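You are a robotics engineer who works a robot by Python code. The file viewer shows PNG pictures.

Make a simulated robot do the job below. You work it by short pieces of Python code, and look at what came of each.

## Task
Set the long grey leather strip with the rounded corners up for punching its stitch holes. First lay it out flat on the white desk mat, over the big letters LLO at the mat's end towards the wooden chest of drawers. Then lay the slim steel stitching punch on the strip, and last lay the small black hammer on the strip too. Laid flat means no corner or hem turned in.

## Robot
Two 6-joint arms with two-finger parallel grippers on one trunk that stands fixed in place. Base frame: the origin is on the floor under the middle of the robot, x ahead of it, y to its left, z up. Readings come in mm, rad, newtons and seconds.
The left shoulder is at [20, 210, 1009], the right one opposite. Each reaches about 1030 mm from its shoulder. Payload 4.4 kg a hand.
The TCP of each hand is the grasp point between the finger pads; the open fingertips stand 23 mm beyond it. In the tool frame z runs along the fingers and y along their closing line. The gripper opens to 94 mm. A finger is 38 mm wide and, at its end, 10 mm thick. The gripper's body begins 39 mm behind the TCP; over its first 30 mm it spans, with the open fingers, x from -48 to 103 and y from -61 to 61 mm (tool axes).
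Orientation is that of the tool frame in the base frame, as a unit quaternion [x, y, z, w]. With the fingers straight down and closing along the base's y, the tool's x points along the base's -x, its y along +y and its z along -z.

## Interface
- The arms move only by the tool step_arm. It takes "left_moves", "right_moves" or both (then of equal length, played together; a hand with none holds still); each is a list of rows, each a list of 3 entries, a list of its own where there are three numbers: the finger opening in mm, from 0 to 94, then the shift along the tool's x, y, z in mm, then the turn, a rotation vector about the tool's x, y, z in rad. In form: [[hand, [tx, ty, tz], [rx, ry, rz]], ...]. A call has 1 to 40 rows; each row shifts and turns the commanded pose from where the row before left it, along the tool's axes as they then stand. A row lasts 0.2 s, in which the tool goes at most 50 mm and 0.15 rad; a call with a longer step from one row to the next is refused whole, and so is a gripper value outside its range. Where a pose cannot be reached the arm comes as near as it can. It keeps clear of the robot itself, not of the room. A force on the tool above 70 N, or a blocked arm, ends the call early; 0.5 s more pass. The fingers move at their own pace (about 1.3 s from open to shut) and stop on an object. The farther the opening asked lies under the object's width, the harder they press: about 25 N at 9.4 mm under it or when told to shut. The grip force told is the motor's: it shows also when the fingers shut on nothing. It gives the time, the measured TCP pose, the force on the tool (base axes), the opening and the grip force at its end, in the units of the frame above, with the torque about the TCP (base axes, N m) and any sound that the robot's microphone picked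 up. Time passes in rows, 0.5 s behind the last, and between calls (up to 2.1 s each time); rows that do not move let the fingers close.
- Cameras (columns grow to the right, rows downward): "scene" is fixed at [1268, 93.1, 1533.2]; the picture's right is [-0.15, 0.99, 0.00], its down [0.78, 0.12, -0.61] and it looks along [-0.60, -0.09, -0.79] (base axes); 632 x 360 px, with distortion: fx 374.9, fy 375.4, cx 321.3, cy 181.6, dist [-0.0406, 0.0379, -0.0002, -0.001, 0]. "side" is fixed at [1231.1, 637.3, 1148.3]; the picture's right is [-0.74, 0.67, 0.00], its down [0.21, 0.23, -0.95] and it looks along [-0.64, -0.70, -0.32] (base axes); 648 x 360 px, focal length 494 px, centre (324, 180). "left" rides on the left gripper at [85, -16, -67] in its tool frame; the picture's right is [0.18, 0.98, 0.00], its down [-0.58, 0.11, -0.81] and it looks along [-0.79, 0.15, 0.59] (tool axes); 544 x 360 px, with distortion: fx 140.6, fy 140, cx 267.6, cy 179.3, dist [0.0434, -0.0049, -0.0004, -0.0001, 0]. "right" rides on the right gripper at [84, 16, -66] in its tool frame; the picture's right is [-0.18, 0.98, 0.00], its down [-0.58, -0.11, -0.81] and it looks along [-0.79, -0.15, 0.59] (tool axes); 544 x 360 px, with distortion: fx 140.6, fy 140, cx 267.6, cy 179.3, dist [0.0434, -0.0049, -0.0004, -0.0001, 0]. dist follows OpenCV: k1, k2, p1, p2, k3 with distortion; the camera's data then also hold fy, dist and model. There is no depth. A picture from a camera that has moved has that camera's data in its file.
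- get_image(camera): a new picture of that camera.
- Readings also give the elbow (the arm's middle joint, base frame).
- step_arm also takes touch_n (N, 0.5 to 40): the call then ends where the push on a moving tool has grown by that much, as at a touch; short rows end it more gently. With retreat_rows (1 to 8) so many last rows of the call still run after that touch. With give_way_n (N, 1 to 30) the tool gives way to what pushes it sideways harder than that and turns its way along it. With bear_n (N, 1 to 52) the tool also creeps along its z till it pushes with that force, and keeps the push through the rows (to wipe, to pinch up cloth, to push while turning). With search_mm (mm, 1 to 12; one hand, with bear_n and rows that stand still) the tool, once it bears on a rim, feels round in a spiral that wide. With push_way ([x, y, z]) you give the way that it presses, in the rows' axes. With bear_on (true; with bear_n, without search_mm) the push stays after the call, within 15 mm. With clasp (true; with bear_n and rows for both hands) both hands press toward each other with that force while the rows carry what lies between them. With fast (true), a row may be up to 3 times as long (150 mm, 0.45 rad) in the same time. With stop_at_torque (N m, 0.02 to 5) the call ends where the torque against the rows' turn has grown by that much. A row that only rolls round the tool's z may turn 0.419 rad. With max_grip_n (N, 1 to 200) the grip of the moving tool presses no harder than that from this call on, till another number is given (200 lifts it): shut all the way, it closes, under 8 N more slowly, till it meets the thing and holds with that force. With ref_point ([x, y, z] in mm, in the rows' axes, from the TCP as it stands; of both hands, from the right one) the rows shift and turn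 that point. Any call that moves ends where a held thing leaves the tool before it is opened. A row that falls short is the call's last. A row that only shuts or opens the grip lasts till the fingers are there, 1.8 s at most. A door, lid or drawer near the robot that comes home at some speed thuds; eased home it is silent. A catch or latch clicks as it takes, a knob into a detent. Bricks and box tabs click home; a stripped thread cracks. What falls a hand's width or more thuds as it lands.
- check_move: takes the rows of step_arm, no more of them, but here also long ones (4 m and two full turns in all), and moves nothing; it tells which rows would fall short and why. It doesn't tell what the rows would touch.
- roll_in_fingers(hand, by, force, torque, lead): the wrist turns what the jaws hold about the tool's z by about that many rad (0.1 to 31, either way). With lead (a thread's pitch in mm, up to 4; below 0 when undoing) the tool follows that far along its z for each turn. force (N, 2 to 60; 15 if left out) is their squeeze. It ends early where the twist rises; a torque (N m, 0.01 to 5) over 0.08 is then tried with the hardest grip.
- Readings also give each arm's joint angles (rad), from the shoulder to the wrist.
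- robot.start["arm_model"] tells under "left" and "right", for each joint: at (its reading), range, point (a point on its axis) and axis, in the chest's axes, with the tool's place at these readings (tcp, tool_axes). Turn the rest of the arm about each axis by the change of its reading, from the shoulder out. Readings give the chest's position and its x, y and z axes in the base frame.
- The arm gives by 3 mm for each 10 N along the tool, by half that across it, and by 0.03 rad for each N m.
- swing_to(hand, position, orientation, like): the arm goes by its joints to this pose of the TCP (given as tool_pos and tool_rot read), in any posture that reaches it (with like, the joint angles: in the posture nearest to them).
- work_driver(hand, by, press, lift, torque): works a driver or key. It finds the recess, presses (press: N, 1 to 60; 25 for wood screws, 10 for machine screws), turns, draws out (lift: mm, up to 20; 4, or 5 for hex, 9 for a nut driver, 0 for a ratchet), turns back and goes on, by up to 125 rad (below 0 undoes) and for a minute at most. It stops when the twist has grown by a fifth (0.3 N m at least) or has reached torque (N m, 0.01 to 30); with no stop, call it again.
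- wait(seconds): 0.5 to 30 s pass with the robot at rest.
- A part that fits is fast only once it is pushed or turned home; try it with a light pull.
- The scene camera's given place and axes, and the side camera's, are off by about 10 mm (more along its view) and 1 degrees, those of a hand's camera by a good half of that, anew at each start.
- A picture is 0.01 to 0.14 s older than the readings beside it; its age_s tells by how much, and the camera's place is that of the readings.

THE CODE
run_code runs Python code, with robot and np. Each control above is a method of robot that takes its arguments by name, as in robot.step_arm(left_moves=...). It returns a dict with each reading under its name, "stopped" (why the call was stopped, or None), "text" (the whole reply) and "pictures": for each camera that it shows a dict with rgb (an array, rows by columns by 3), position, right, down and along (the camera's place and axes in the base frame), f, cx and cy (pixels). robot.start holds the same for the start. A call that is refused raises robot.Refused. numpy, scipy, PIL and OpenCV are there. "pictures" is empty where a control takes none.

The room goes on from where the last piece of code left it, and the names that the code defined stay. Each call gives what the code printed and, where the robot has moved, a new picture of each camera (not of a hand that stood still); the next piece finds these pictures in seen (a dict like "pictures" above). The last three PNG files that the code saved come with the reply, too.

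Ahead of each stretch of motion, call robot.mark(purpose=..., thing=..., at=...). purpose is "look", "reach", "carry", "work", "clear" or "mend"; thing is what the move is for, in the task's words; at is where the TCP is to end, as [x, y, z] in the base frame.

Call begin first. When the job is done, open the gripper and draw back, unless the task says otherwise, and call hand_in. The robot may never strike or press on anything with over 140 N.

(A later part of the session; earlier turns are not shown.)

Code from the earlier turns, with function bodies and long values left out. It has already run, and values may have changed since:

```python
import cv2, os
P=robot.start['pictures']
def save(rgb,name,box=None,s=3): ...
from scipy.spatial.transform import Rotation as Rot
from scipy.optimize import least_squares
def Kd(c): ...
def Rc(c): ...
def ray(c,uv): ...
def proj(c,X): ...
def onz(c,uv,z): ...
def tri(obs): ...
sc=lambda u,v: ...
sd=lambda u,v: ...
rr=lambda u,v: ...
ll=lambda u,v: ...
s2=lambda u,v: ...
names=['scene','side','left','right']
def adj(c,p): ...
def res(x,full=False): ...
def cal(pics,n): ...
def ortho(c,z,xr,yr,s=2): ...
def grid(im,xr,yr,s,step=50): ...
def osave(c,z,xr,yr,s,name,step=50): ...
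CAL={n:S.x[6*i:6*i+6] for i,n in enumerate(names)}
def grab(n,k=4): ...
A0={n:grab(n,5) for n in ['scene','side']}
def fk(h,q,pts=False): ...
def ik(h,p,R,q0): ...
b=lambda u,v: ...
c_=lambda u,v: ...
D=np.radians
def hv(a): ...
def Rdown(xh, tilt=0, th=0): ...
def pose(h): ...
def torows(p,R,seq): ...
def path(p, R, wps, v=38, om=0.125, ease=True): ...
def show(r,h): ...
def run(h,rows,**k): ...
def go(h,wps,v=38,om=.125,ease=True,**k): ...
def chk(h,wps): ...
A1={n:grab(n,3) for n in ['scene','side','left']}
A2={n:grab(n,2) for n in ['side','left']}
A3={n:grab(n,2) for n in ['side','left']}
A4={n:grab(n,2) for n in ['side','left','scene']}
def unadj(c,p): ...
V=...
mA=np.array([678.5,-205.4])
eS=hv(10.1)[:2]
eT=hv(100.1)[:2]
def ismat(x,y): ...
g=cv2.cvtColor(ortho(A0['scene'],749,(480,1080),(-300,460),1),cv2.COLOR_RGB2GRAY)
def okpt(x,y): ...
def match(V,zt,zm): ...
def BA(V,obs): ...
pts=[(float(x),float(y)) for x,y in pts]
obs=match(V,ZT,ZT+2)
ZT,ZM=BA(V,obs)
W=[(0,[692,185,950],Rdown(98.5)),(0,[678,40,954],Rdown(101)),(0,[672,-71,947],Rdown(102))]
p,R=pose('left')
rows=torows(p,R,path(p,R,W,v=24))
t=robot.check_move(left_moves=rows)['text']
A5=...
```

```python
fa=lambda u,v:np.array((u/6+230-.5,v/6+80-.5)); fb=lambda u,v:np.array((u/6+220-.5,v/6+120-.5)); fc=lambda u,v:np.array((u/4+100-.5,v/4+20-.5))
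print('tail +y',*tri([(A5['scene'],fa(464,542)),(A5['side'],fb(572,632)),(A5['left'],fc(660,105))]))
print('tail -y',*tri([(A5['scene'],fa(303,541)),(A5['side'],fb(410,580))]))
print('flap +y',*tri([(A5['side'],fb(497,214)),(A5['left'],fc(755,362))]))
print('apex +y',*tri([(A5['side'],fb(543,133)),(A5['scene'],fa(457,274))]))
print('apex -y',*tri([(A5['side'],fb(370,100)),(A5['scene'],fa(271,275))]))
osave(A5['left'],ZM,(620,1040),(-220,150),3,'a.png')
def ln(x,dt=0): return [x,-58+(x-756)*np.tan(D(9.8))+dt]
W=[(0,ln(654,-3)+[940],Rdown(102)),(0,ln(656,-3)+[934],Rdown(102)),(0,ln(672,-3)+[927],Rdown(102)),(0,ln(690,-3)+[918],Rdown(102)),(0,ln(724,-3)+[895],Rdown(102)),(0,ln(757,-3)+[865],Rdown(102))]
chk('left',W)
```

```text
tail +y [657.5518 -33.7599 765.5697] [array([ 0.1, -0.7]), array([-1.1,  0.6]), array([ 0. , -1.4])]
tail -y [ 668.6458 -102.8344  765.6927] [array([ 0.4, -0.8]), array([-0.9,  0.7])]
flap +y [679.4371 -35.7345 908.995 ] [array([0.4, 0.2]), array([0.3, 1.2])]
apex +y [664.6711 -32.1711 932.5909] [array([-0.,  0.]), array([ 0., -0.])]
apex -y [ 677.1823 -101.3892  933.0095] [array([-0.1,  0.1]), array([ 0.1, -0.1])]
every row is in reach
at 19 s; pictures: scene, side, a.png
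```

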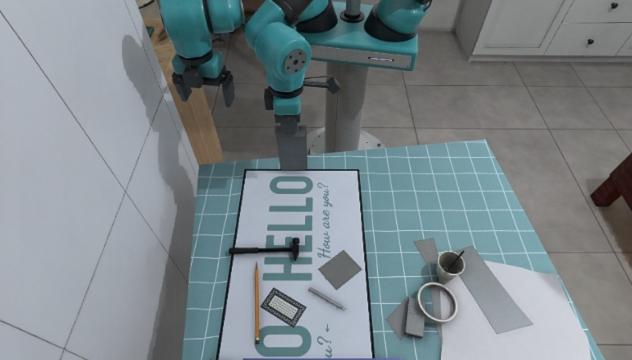

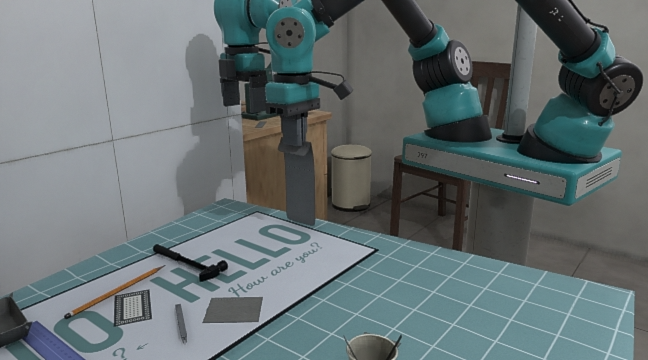

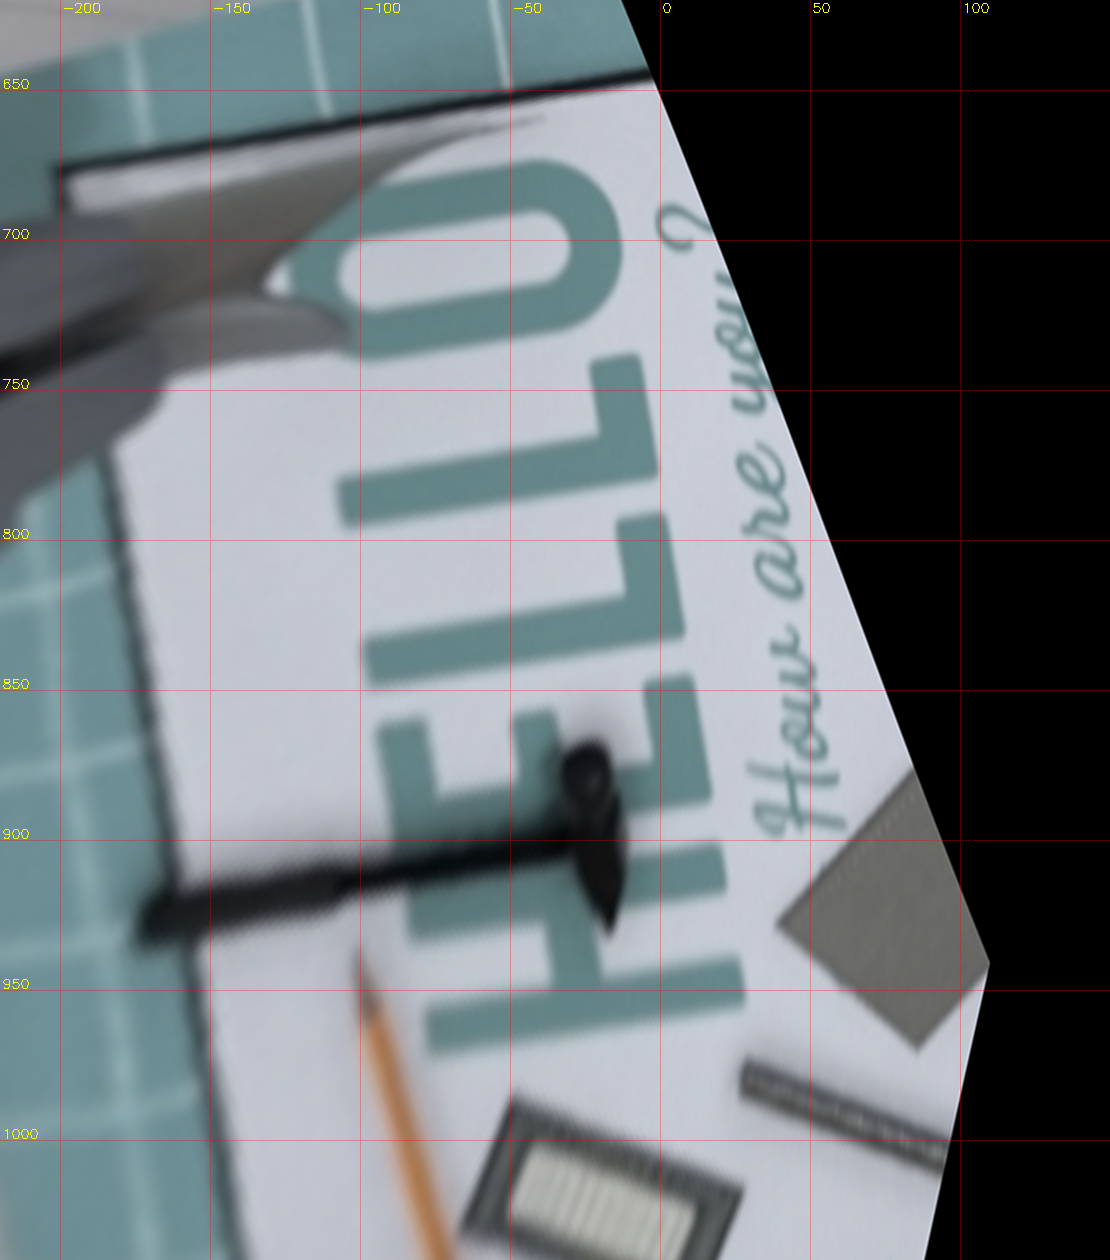

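```python
R102=Rdown(102)
p,R=pose('left')
s1=path(p,R,[(0,ln(652,-3.5)+[937],R102),(0,ln(653,-3.5)+[931.5],R102),(0,ln(672,-3.5)+[926],R102),(0,ln(690,-3.5)+[917],R102)],v=7,ease=False)
s2_=path(s1[-1][1],R102,[(0,ln(724,-3.5)+[894],R102),(0,ln(757,-3)+[864],R102)],v=13,ease=False)
r=run('left',torows(p,R,s1+s2_))
A6={n:grab(n,2) for n in ['side','left','scene']}
save(A6['side']['rgb'],'b.png',(180,140,340,290),6)
osave(A6['left'],ZM+1,(600,900),(-160,40),4,'a.png')
```

```text
stopped None | pos [757.3, -62.1, 864.3] rot [0.627, 0.779, -0.001, -0.001] F [-0.5, 0.3, -0.2] T [-0.04, 0.01, 0.01] w 3.0 g 2.5 q [-0.429, 1.22, 0.0, 1.038, -0.363, 1.063, -0.719]
  > left joints allow a turn about the tool's z of: [2.269, -3.665]
at 23 s; pictures: scene, left, side, b.png, a.png
```

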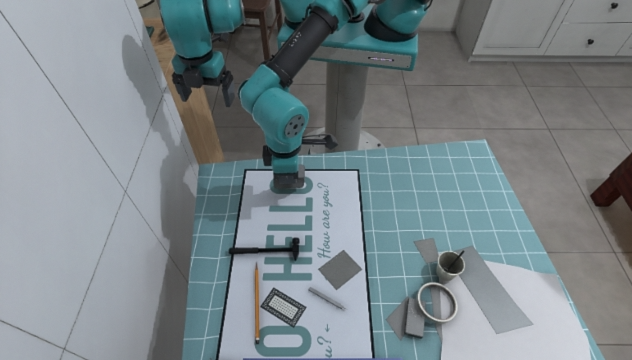

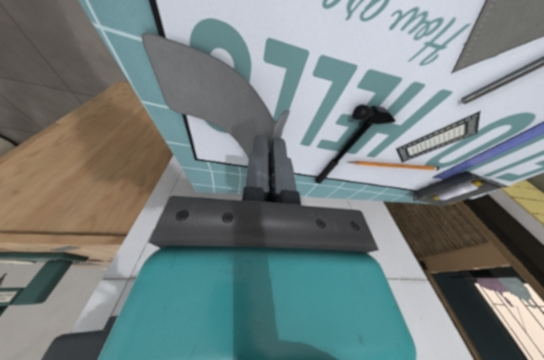

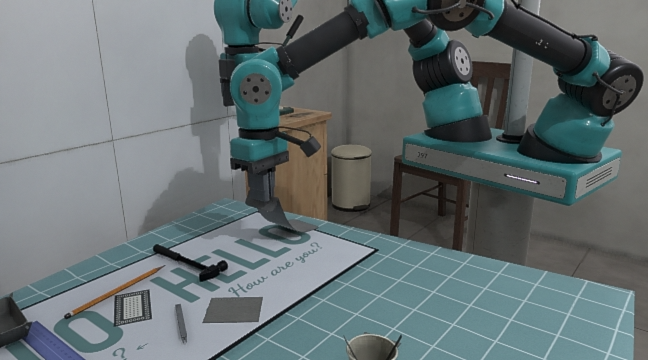

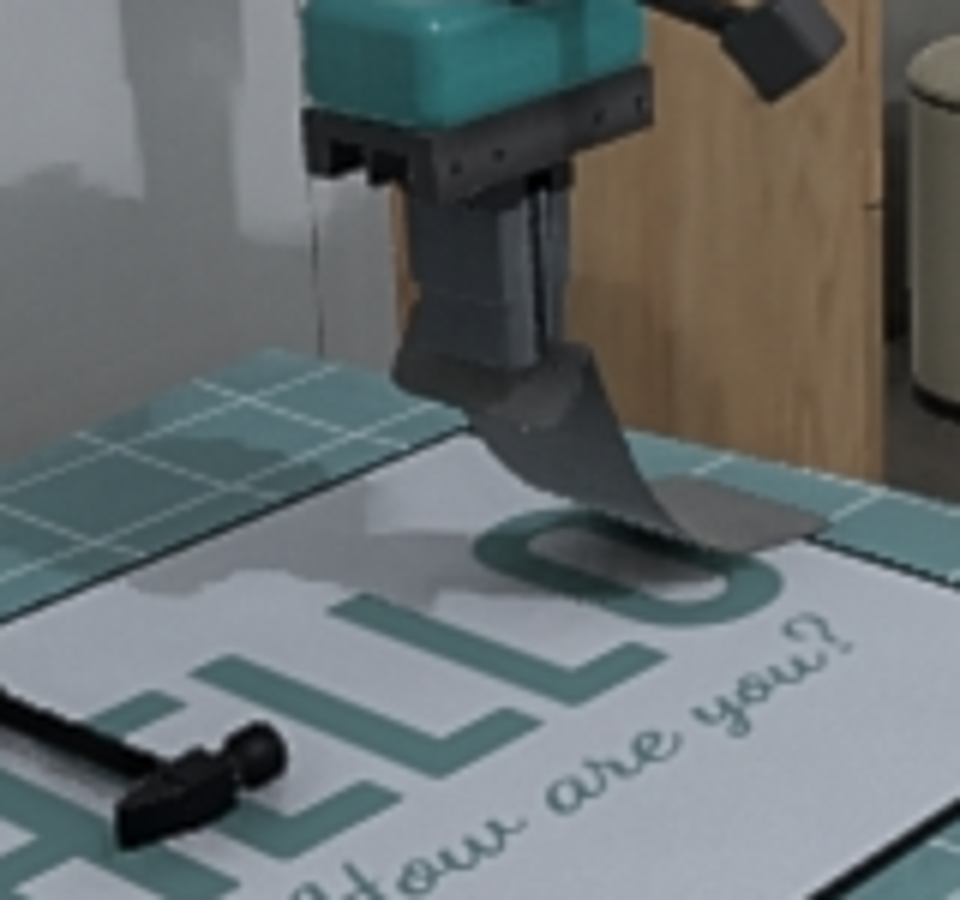

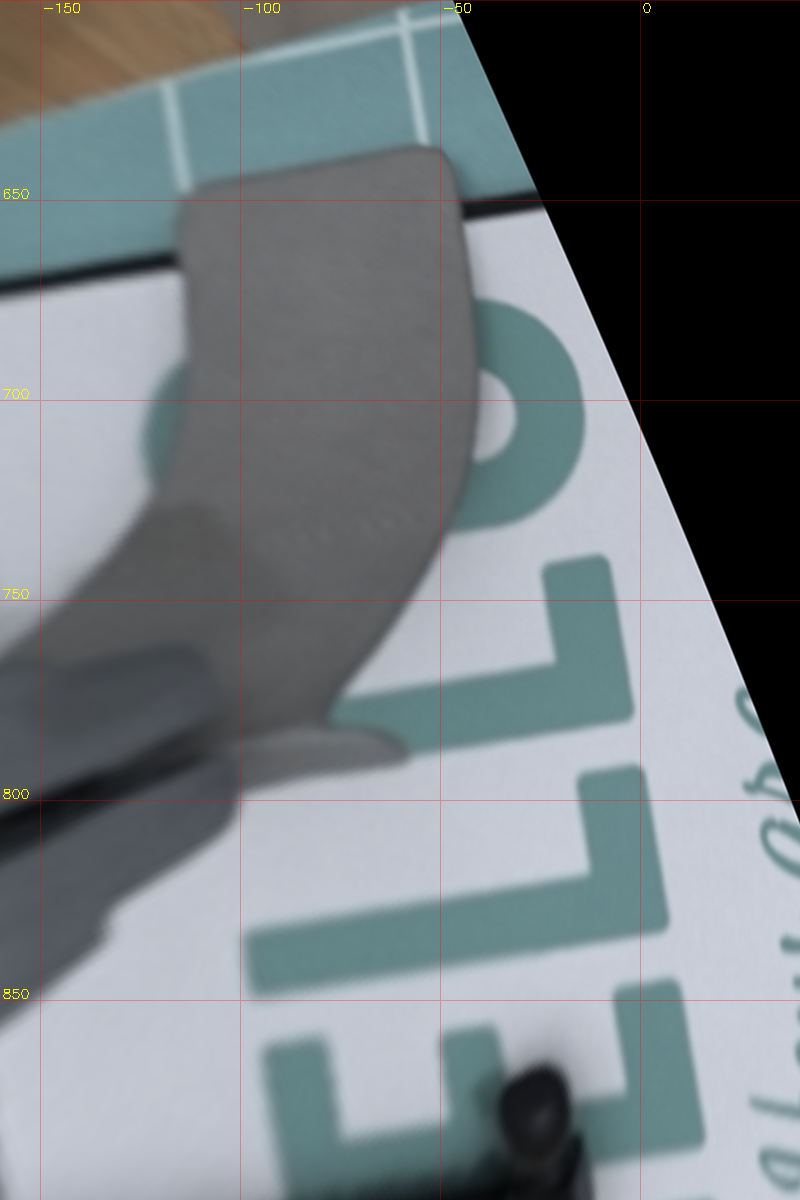

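```python
r=go('left',[(0,ln(794,-2)+[826],R102),(0,ln(816,-2)+[797],R102)],v=12)
A7={n:grab(n,2) for n in ['side','left','scene']}
save(A7['side']['rgb'],'b.png',(170,170,330,290),7)
osave(A7['side'],ZM+1,(600,900),(-160,40),4,'a.png')
save(A7['left']['rgb'],'c.png',(0,20,420,220),3.5)
```

```text
stopped None | pos [816.6, -48.9, 796.8] rot [0.631, 0.776, 0.002, 0.002] F [-0.1, -0.1, -0.5] T [0.02, -0.04, 0.03] w 3.0 g 3.2 q [-0.361, 1.48, 0.0, 0.599, -0.353, 1.208, -0.853]
  > left joints allow a turn about the tool's z of: [2.094, -3.84]
at 25 s; pictures: scene, left, side, b.png, a.png, c.png
```

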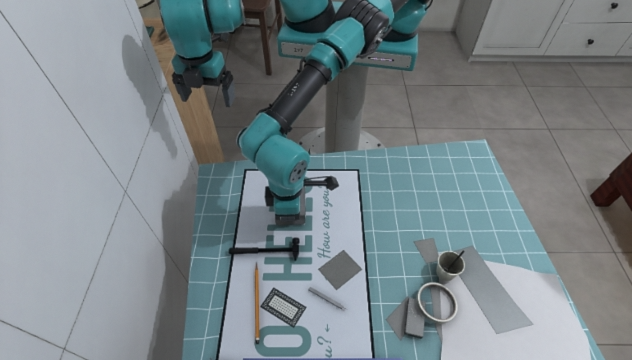

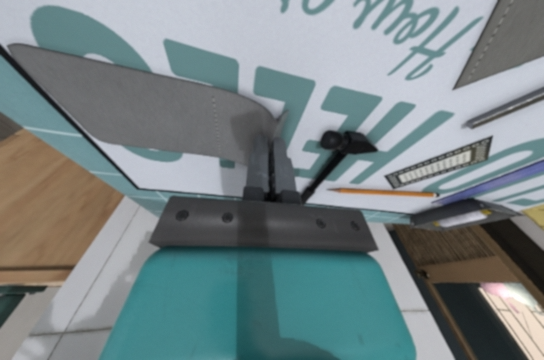

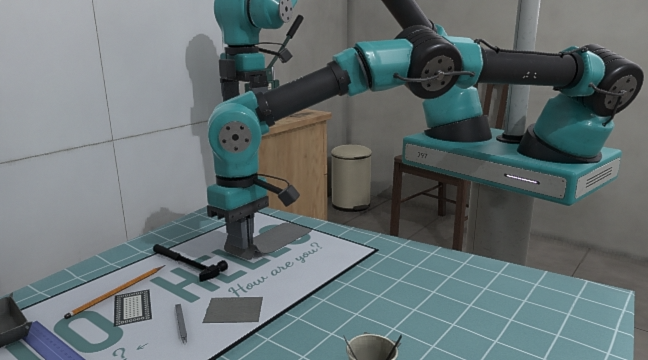

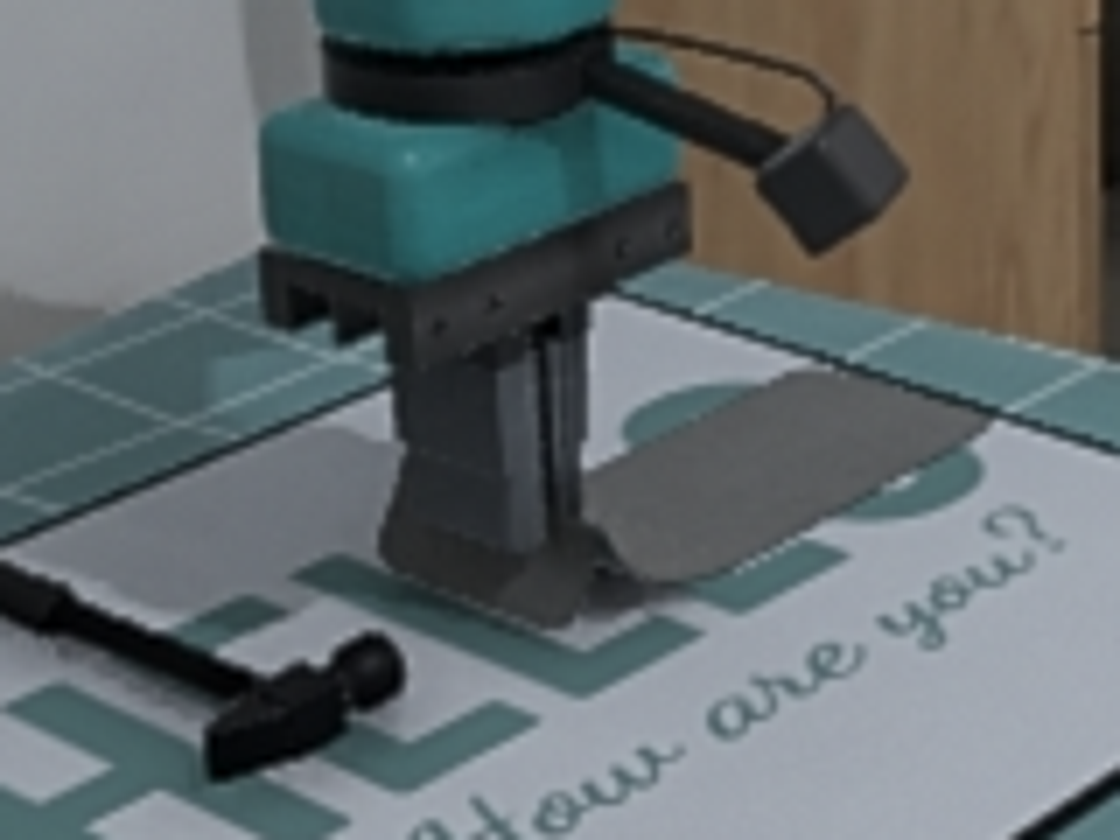

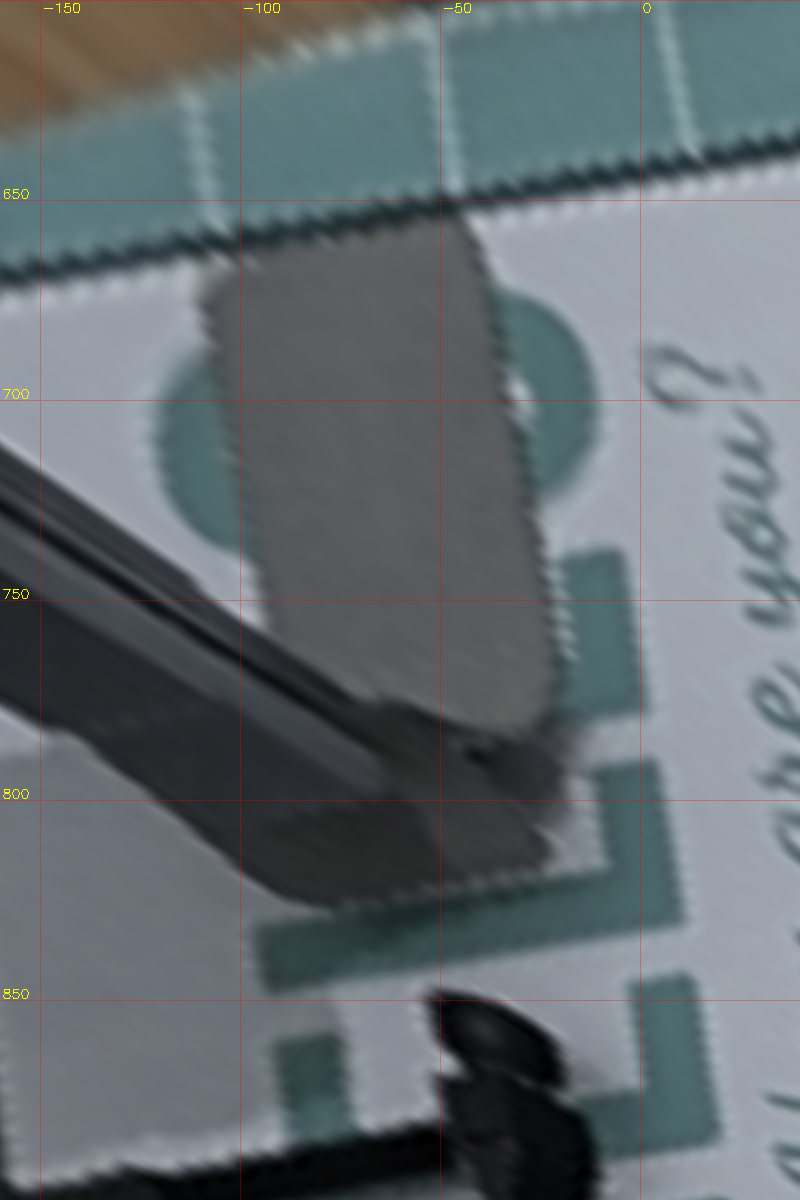

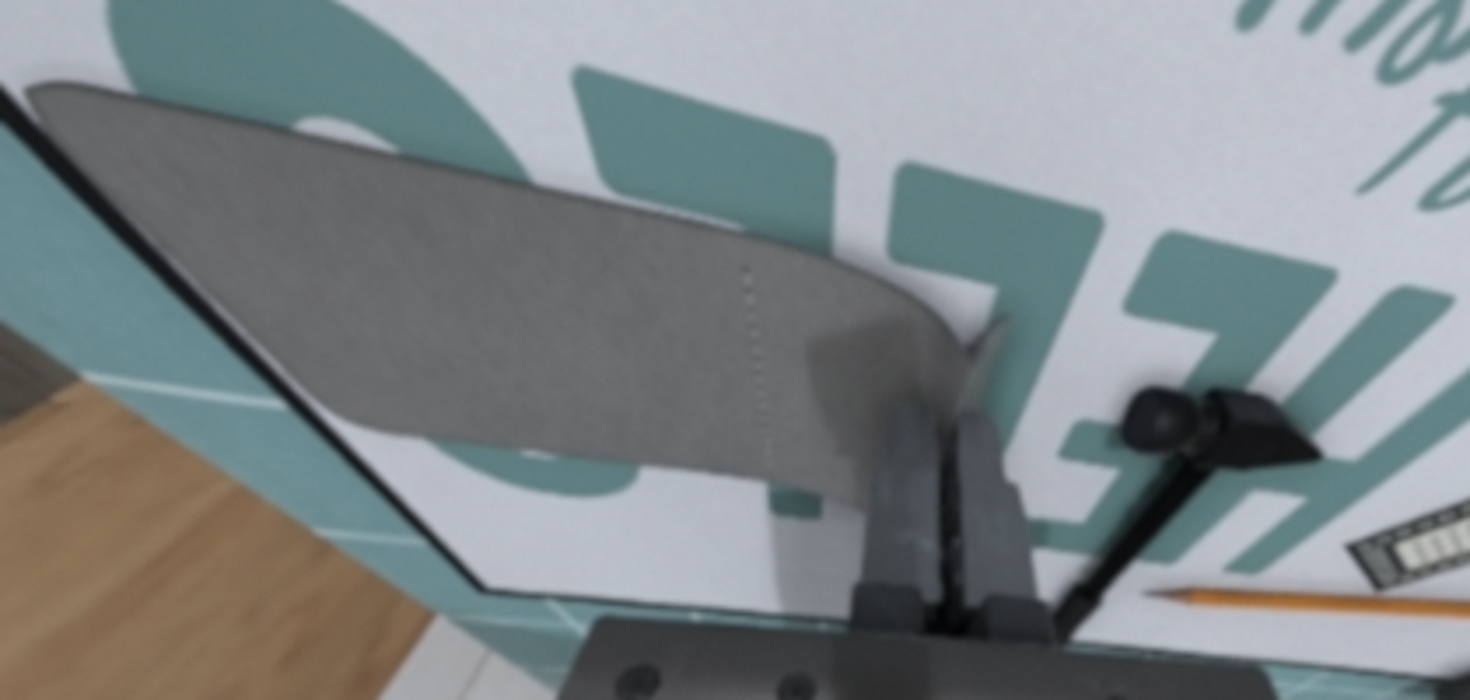

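```python
r=go('left',[(0,ln(816.5,-1.5)+[791],R102),(0,ln(815,-1.5)+[783],R102),(0,ln(816,-1.5)+[772],R102)],v=3,ease=False,touch_n=2.5)
A8={n:grab(n,2) for n in ['side','left']}
save(A8['side']['rgb'],'b.png',(170,190,330,290),7)
save(A8['left']['rgb'],'c.png',(0,20,420,220),3.5)
```

```text
stopped stopped in row 9 (left hand): the force on the tool changed by as much as was asked; the commanded pose now lies on the row's line, as far along as the tool got | pos [815.9, -49.2, 776.1] rot [0.627, 0.779, 0.0, 0.001] F [-0.1, 0.0, 1.8] T [-0.01, 0.03, -0.01] w 3.0 g 2.8 q [-0.356, 1.517, 0.0, 0.565, -0.349, 1.208, -0.852]
  > left joints allow a turn about the tool's z of: [2.094, -3.84]
  > stopped in row 9 (left hand): the force on the tool changed by as much as was asked; the commanded pose now lies on the row's line, as far along as the tool got
at 27 s; pictures: scene, left, side, b.png, c.png
```

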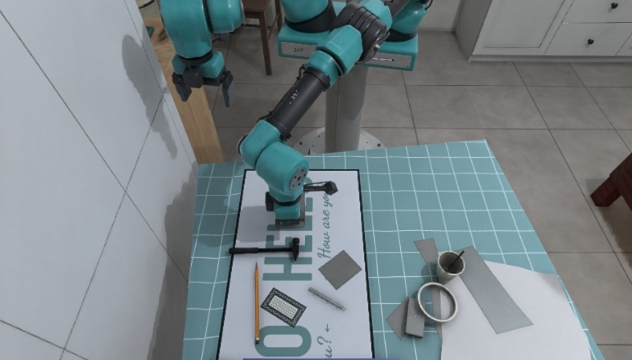

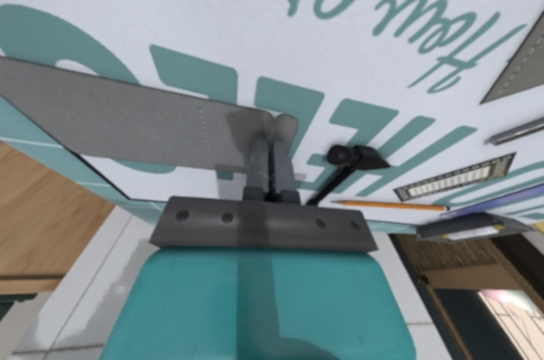

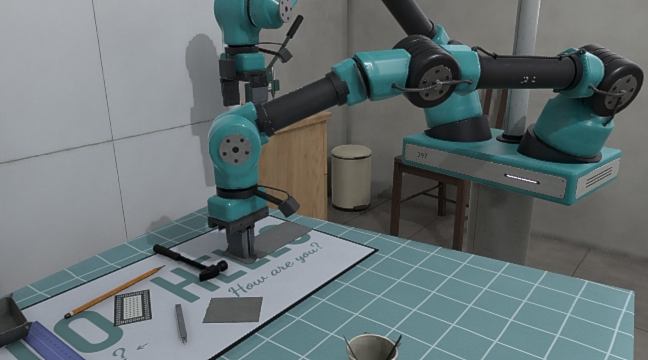

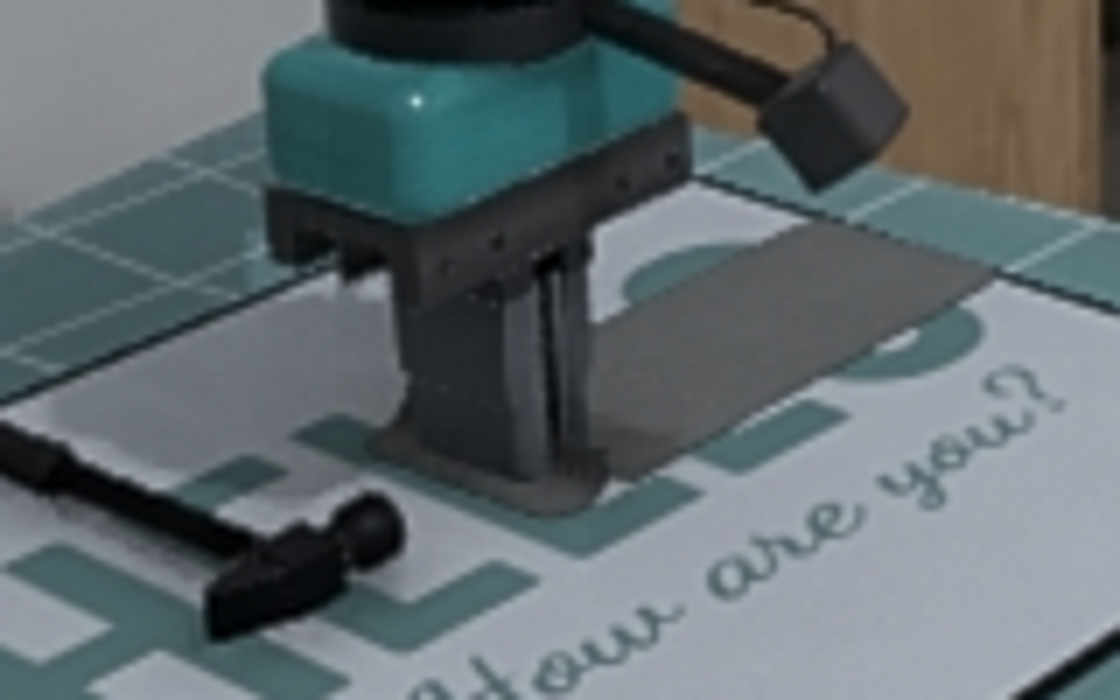

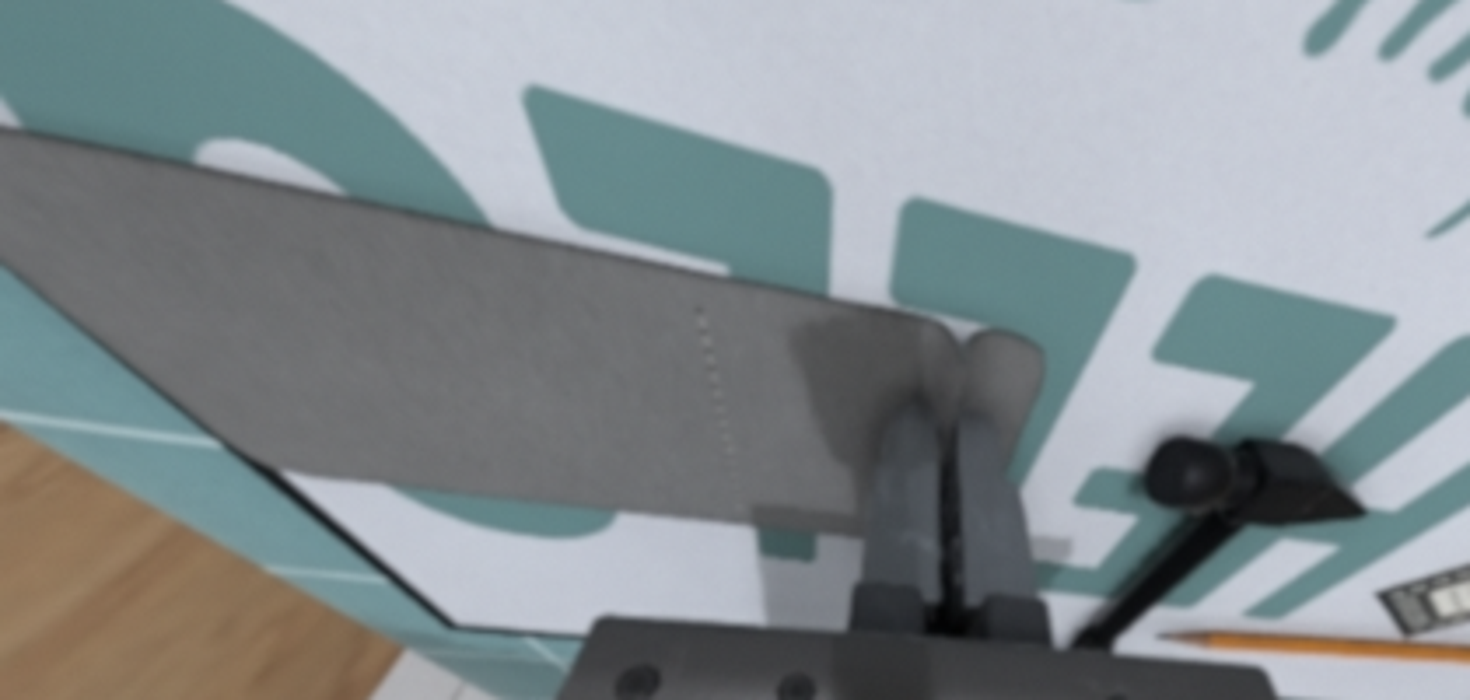

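```python
p,R=pose('left');e=hv(9.8)
seq=[(0,p+e*3.5+[0,0,1.2],R),(0,p+e*7+[0,0,2],R),(0,p+e*7+[0,0,2],R),(12,p+e*7.5+[0,0,2],R),(20,p+e*8+[0,0,2.5],R),(28,p+e*8+[0,0,3],R),(34,p+e*8+[0,0,4],R)]
r=run('left',torows(p,R,seq))
A9={n:grab(n,2) for n in ['side','left']}
save(A9['side']['rgb'],'b.png',(170,190,330,290),7)
save(A9['left']['rgb'],'c.png',(0,20,420,220),3.5)
```

```text
stopped None | pos [823.2, -48.6, 780.6] rot [0.627, 0.779, 0.0, 0.001] F [0.1, 0.4, 0.5] T [-0.01, -0.02, -0.03] w 34.0 g 0.0 q [-0.353, 1.576, 0.0, 0.415, -0.339, 1.29, -0.887]
  > left joints allow a turn about the tool's z of: [2.094, -3.84]
at 29 s; pictures: scene, left, side, b.png, c.png
```

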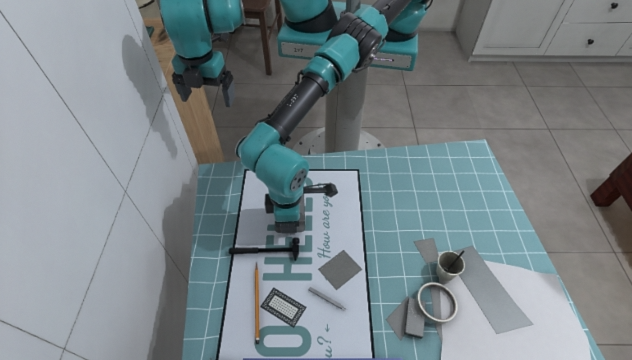

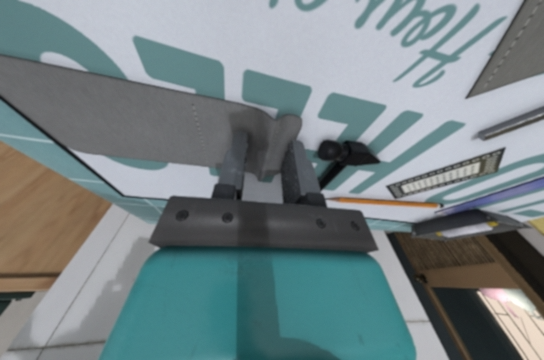

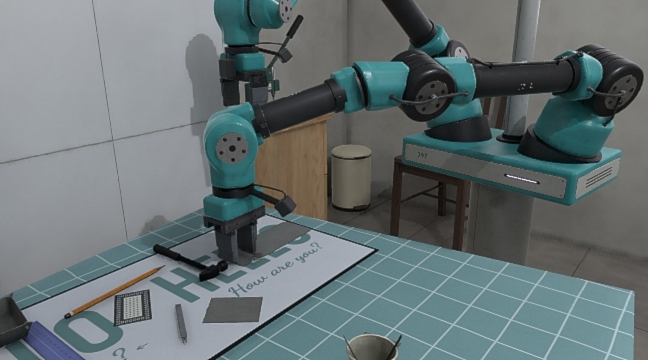

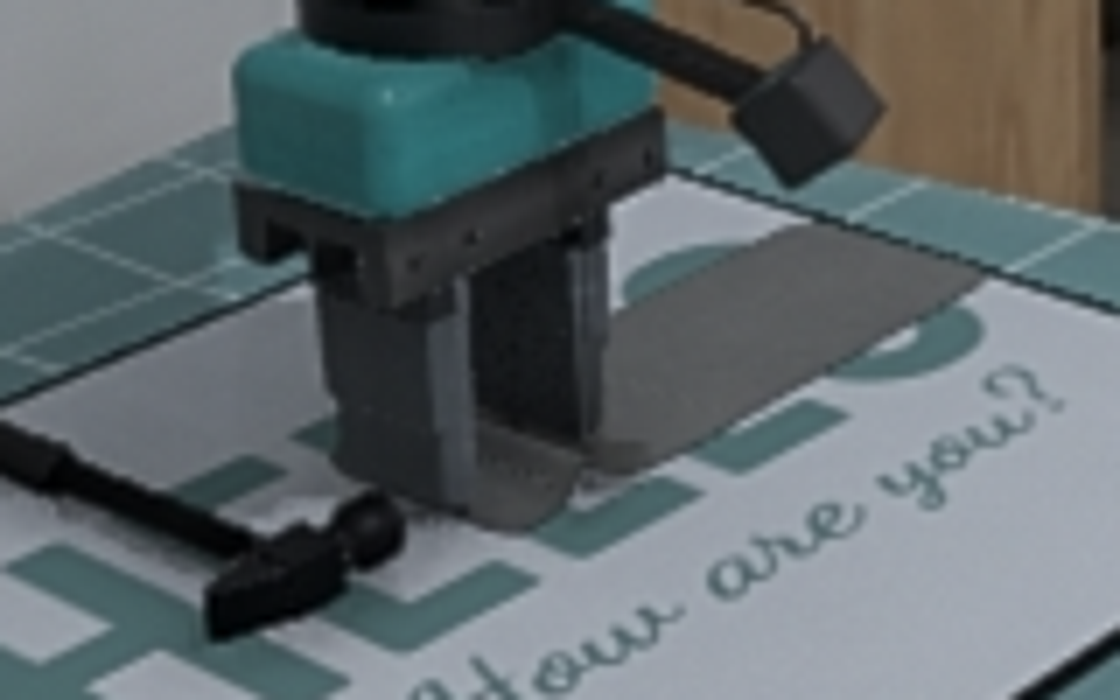

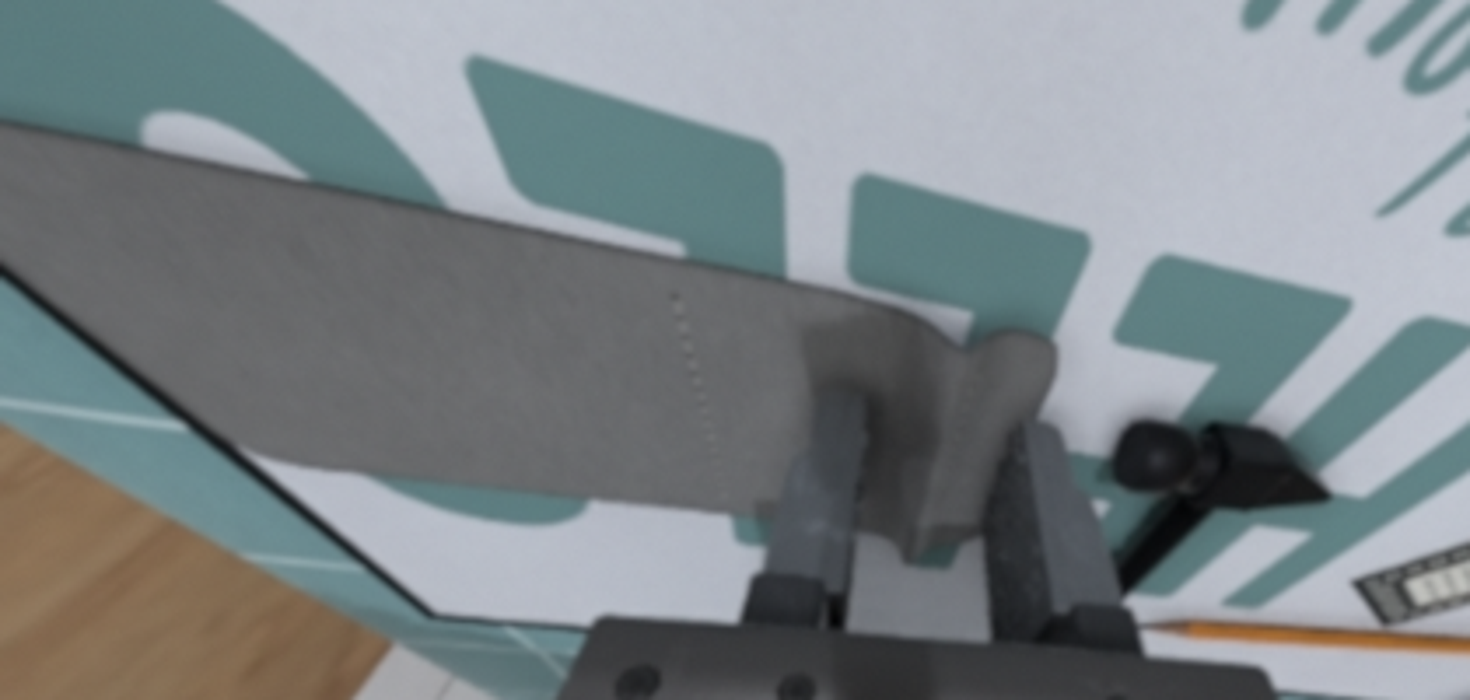

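```python
A9={n:grab(n,3) for n in ['side','left','scene']}
osave(A9['left'],ZM+1,(760,920),(-110,20),7,'a.png',step=10)
save(A9['left']['rgb'],'c.png',(200,80,400,200),6)
save(A9['side']['rgb'],'b.png',(200,225,280,285),14)
```

```text
at 29 s; pictures: a.png, c.png, b.png
```

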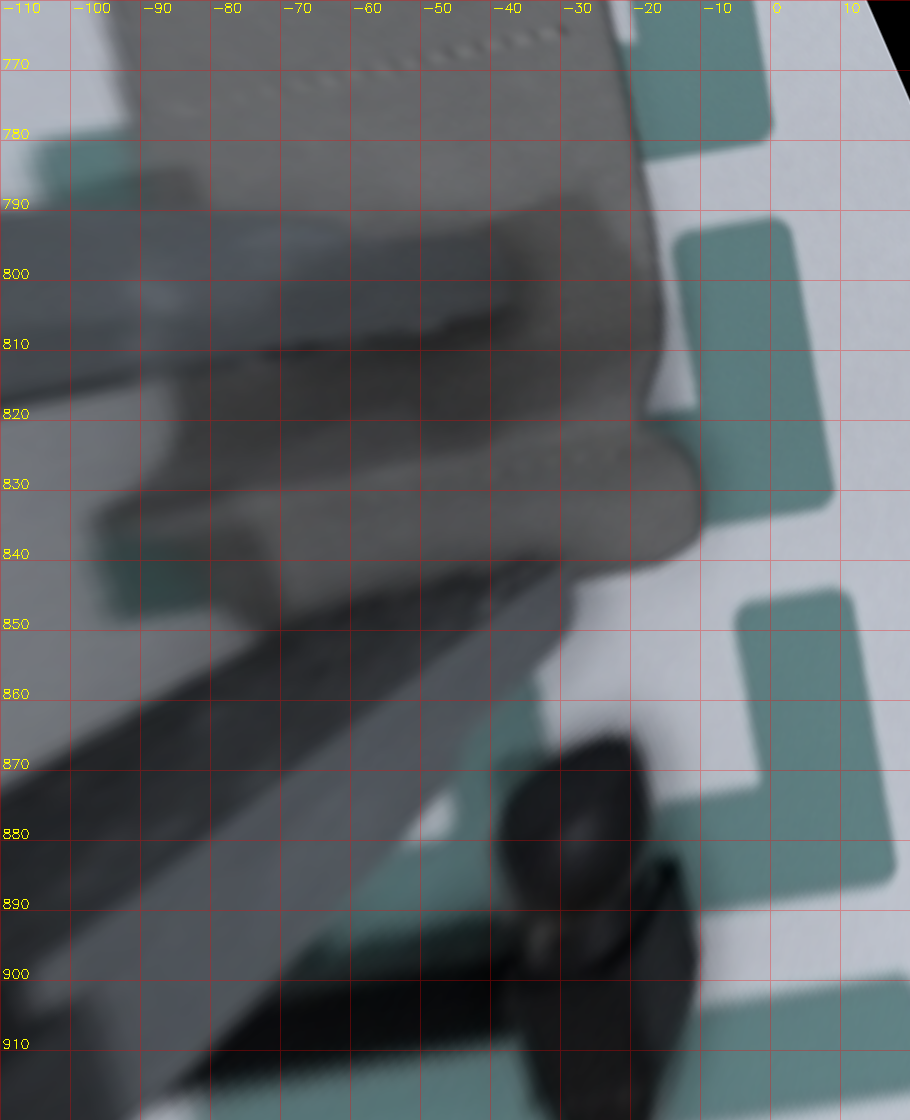

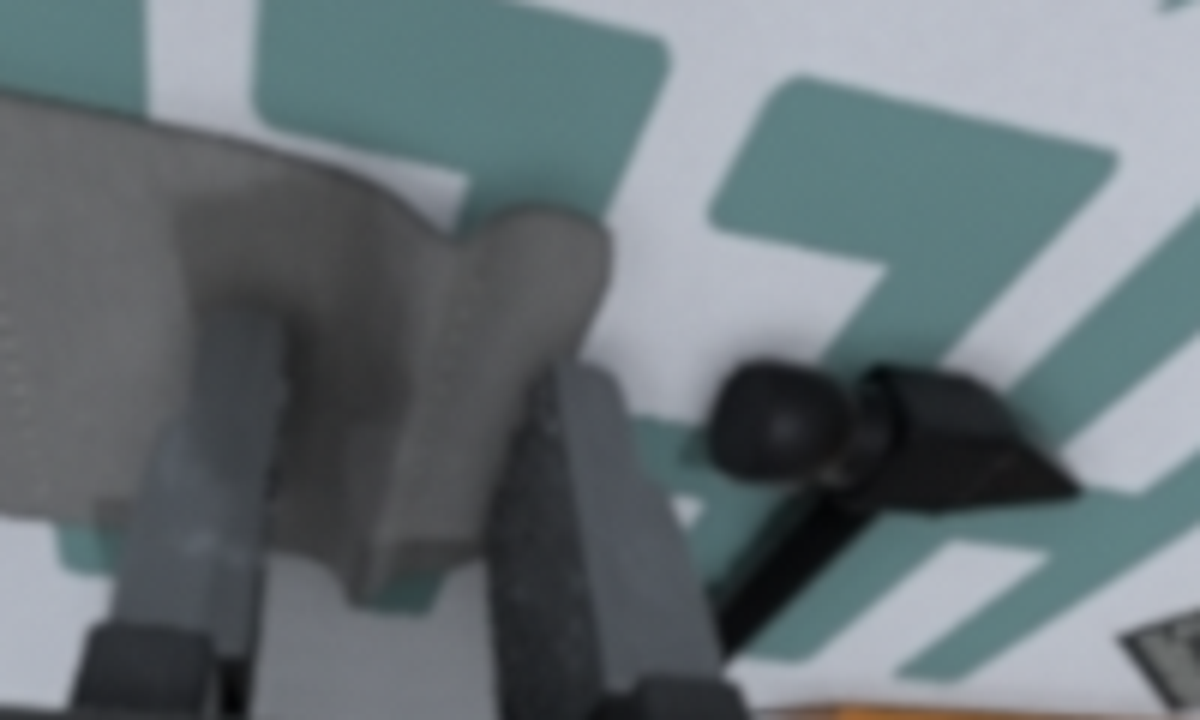

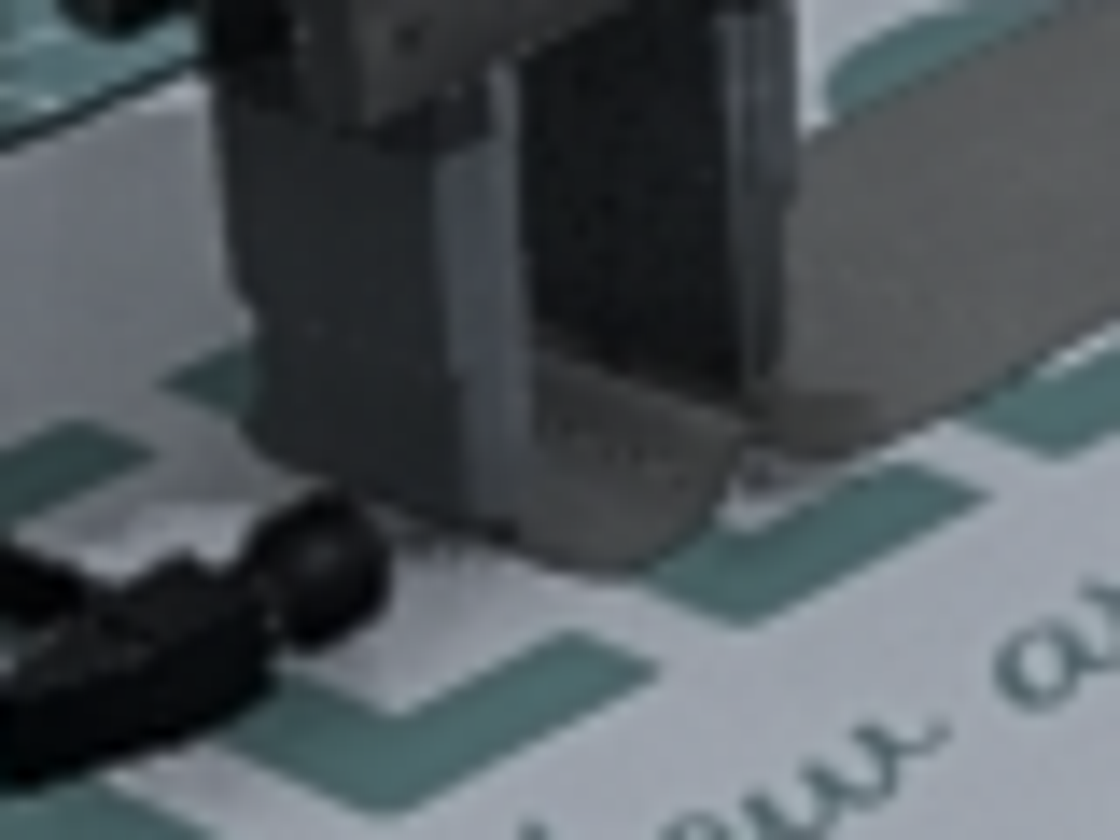

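```python
robot.mark(purpose='work',thing='long grey leather strip with the rounded corners',at=[823,-48,776])
p,R=pose('left')
seq=[(34,p-e*3.5+[0,0,0],R),(34,p-e*6+[0,0,-1.5],R),(34,p-e*6+[0,0,-3.5],R),(34,p-e*6+[0,0,-5.5],R),(34,p-e*6+[0,0,-7],R)]
r=run('left',torows(p,R,seq),touch_n=2.5)
B={n:grab(n,1) for n in ['side','left']}
save(B['left']['rgb'],'a.png',(200,80,400,200),6)
p,R=pose('left')
seq=[(34,p,R),(38,p+e*1.5,R),(42,p+e*3.5,R),(46,p+e*5.5,R),(46,p+e*6.5,R)]
r=run('left',torows(p,R,seq),bear_n=3.5)
A10={n:grab(n,2) for n in ['side','left']}
save(A10['side']['rgb'],'b.png',(170,190,330,290),7)
save(A10['left']['rgb'],'c.png',(200,80,400,200),6)
```

```text
stopped stopped in row 5 (left hand): the force on the tool changed by as much as was asked; the commanded pose now lies on the row's line, as far along as the tool got | pos [817.1, -49.0, 777.6] rot [0.627, 0.779, 0.0, 0.001] F [-0.7, -1.0, 0.9] T [-0.02, -0.01, 0.01] w 34.0 g 0.1 q [-0.354, 1.525, 0.0, 0.543, -0.347, 1.218, -0.857]
  > left joints allow a turn about the tool's z of: [2.094, -3.84]
  > stopped in row 5 (left hand): the force on the tool changed by as much as was asked; the commanded pose now lies on the row's line, as far along as the tool got
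stopped None | pos [822.0, -47.3, 775.9] rot [0.627, 0.779, 0.0, 0.001] F [-1.5, 0.2, 3.1] T [-0.01, 0.04, 0.01] w 46.2 g 0.1 q [-0.351, 1.576, 0.0, 0.426, -0.34, 1.281, -0.885]
  > left joints allow a turn about the tool's z of: [2.094, -3.84]
at 32 s; pictures: scene, left, side, a.png, b.png, c.png
```

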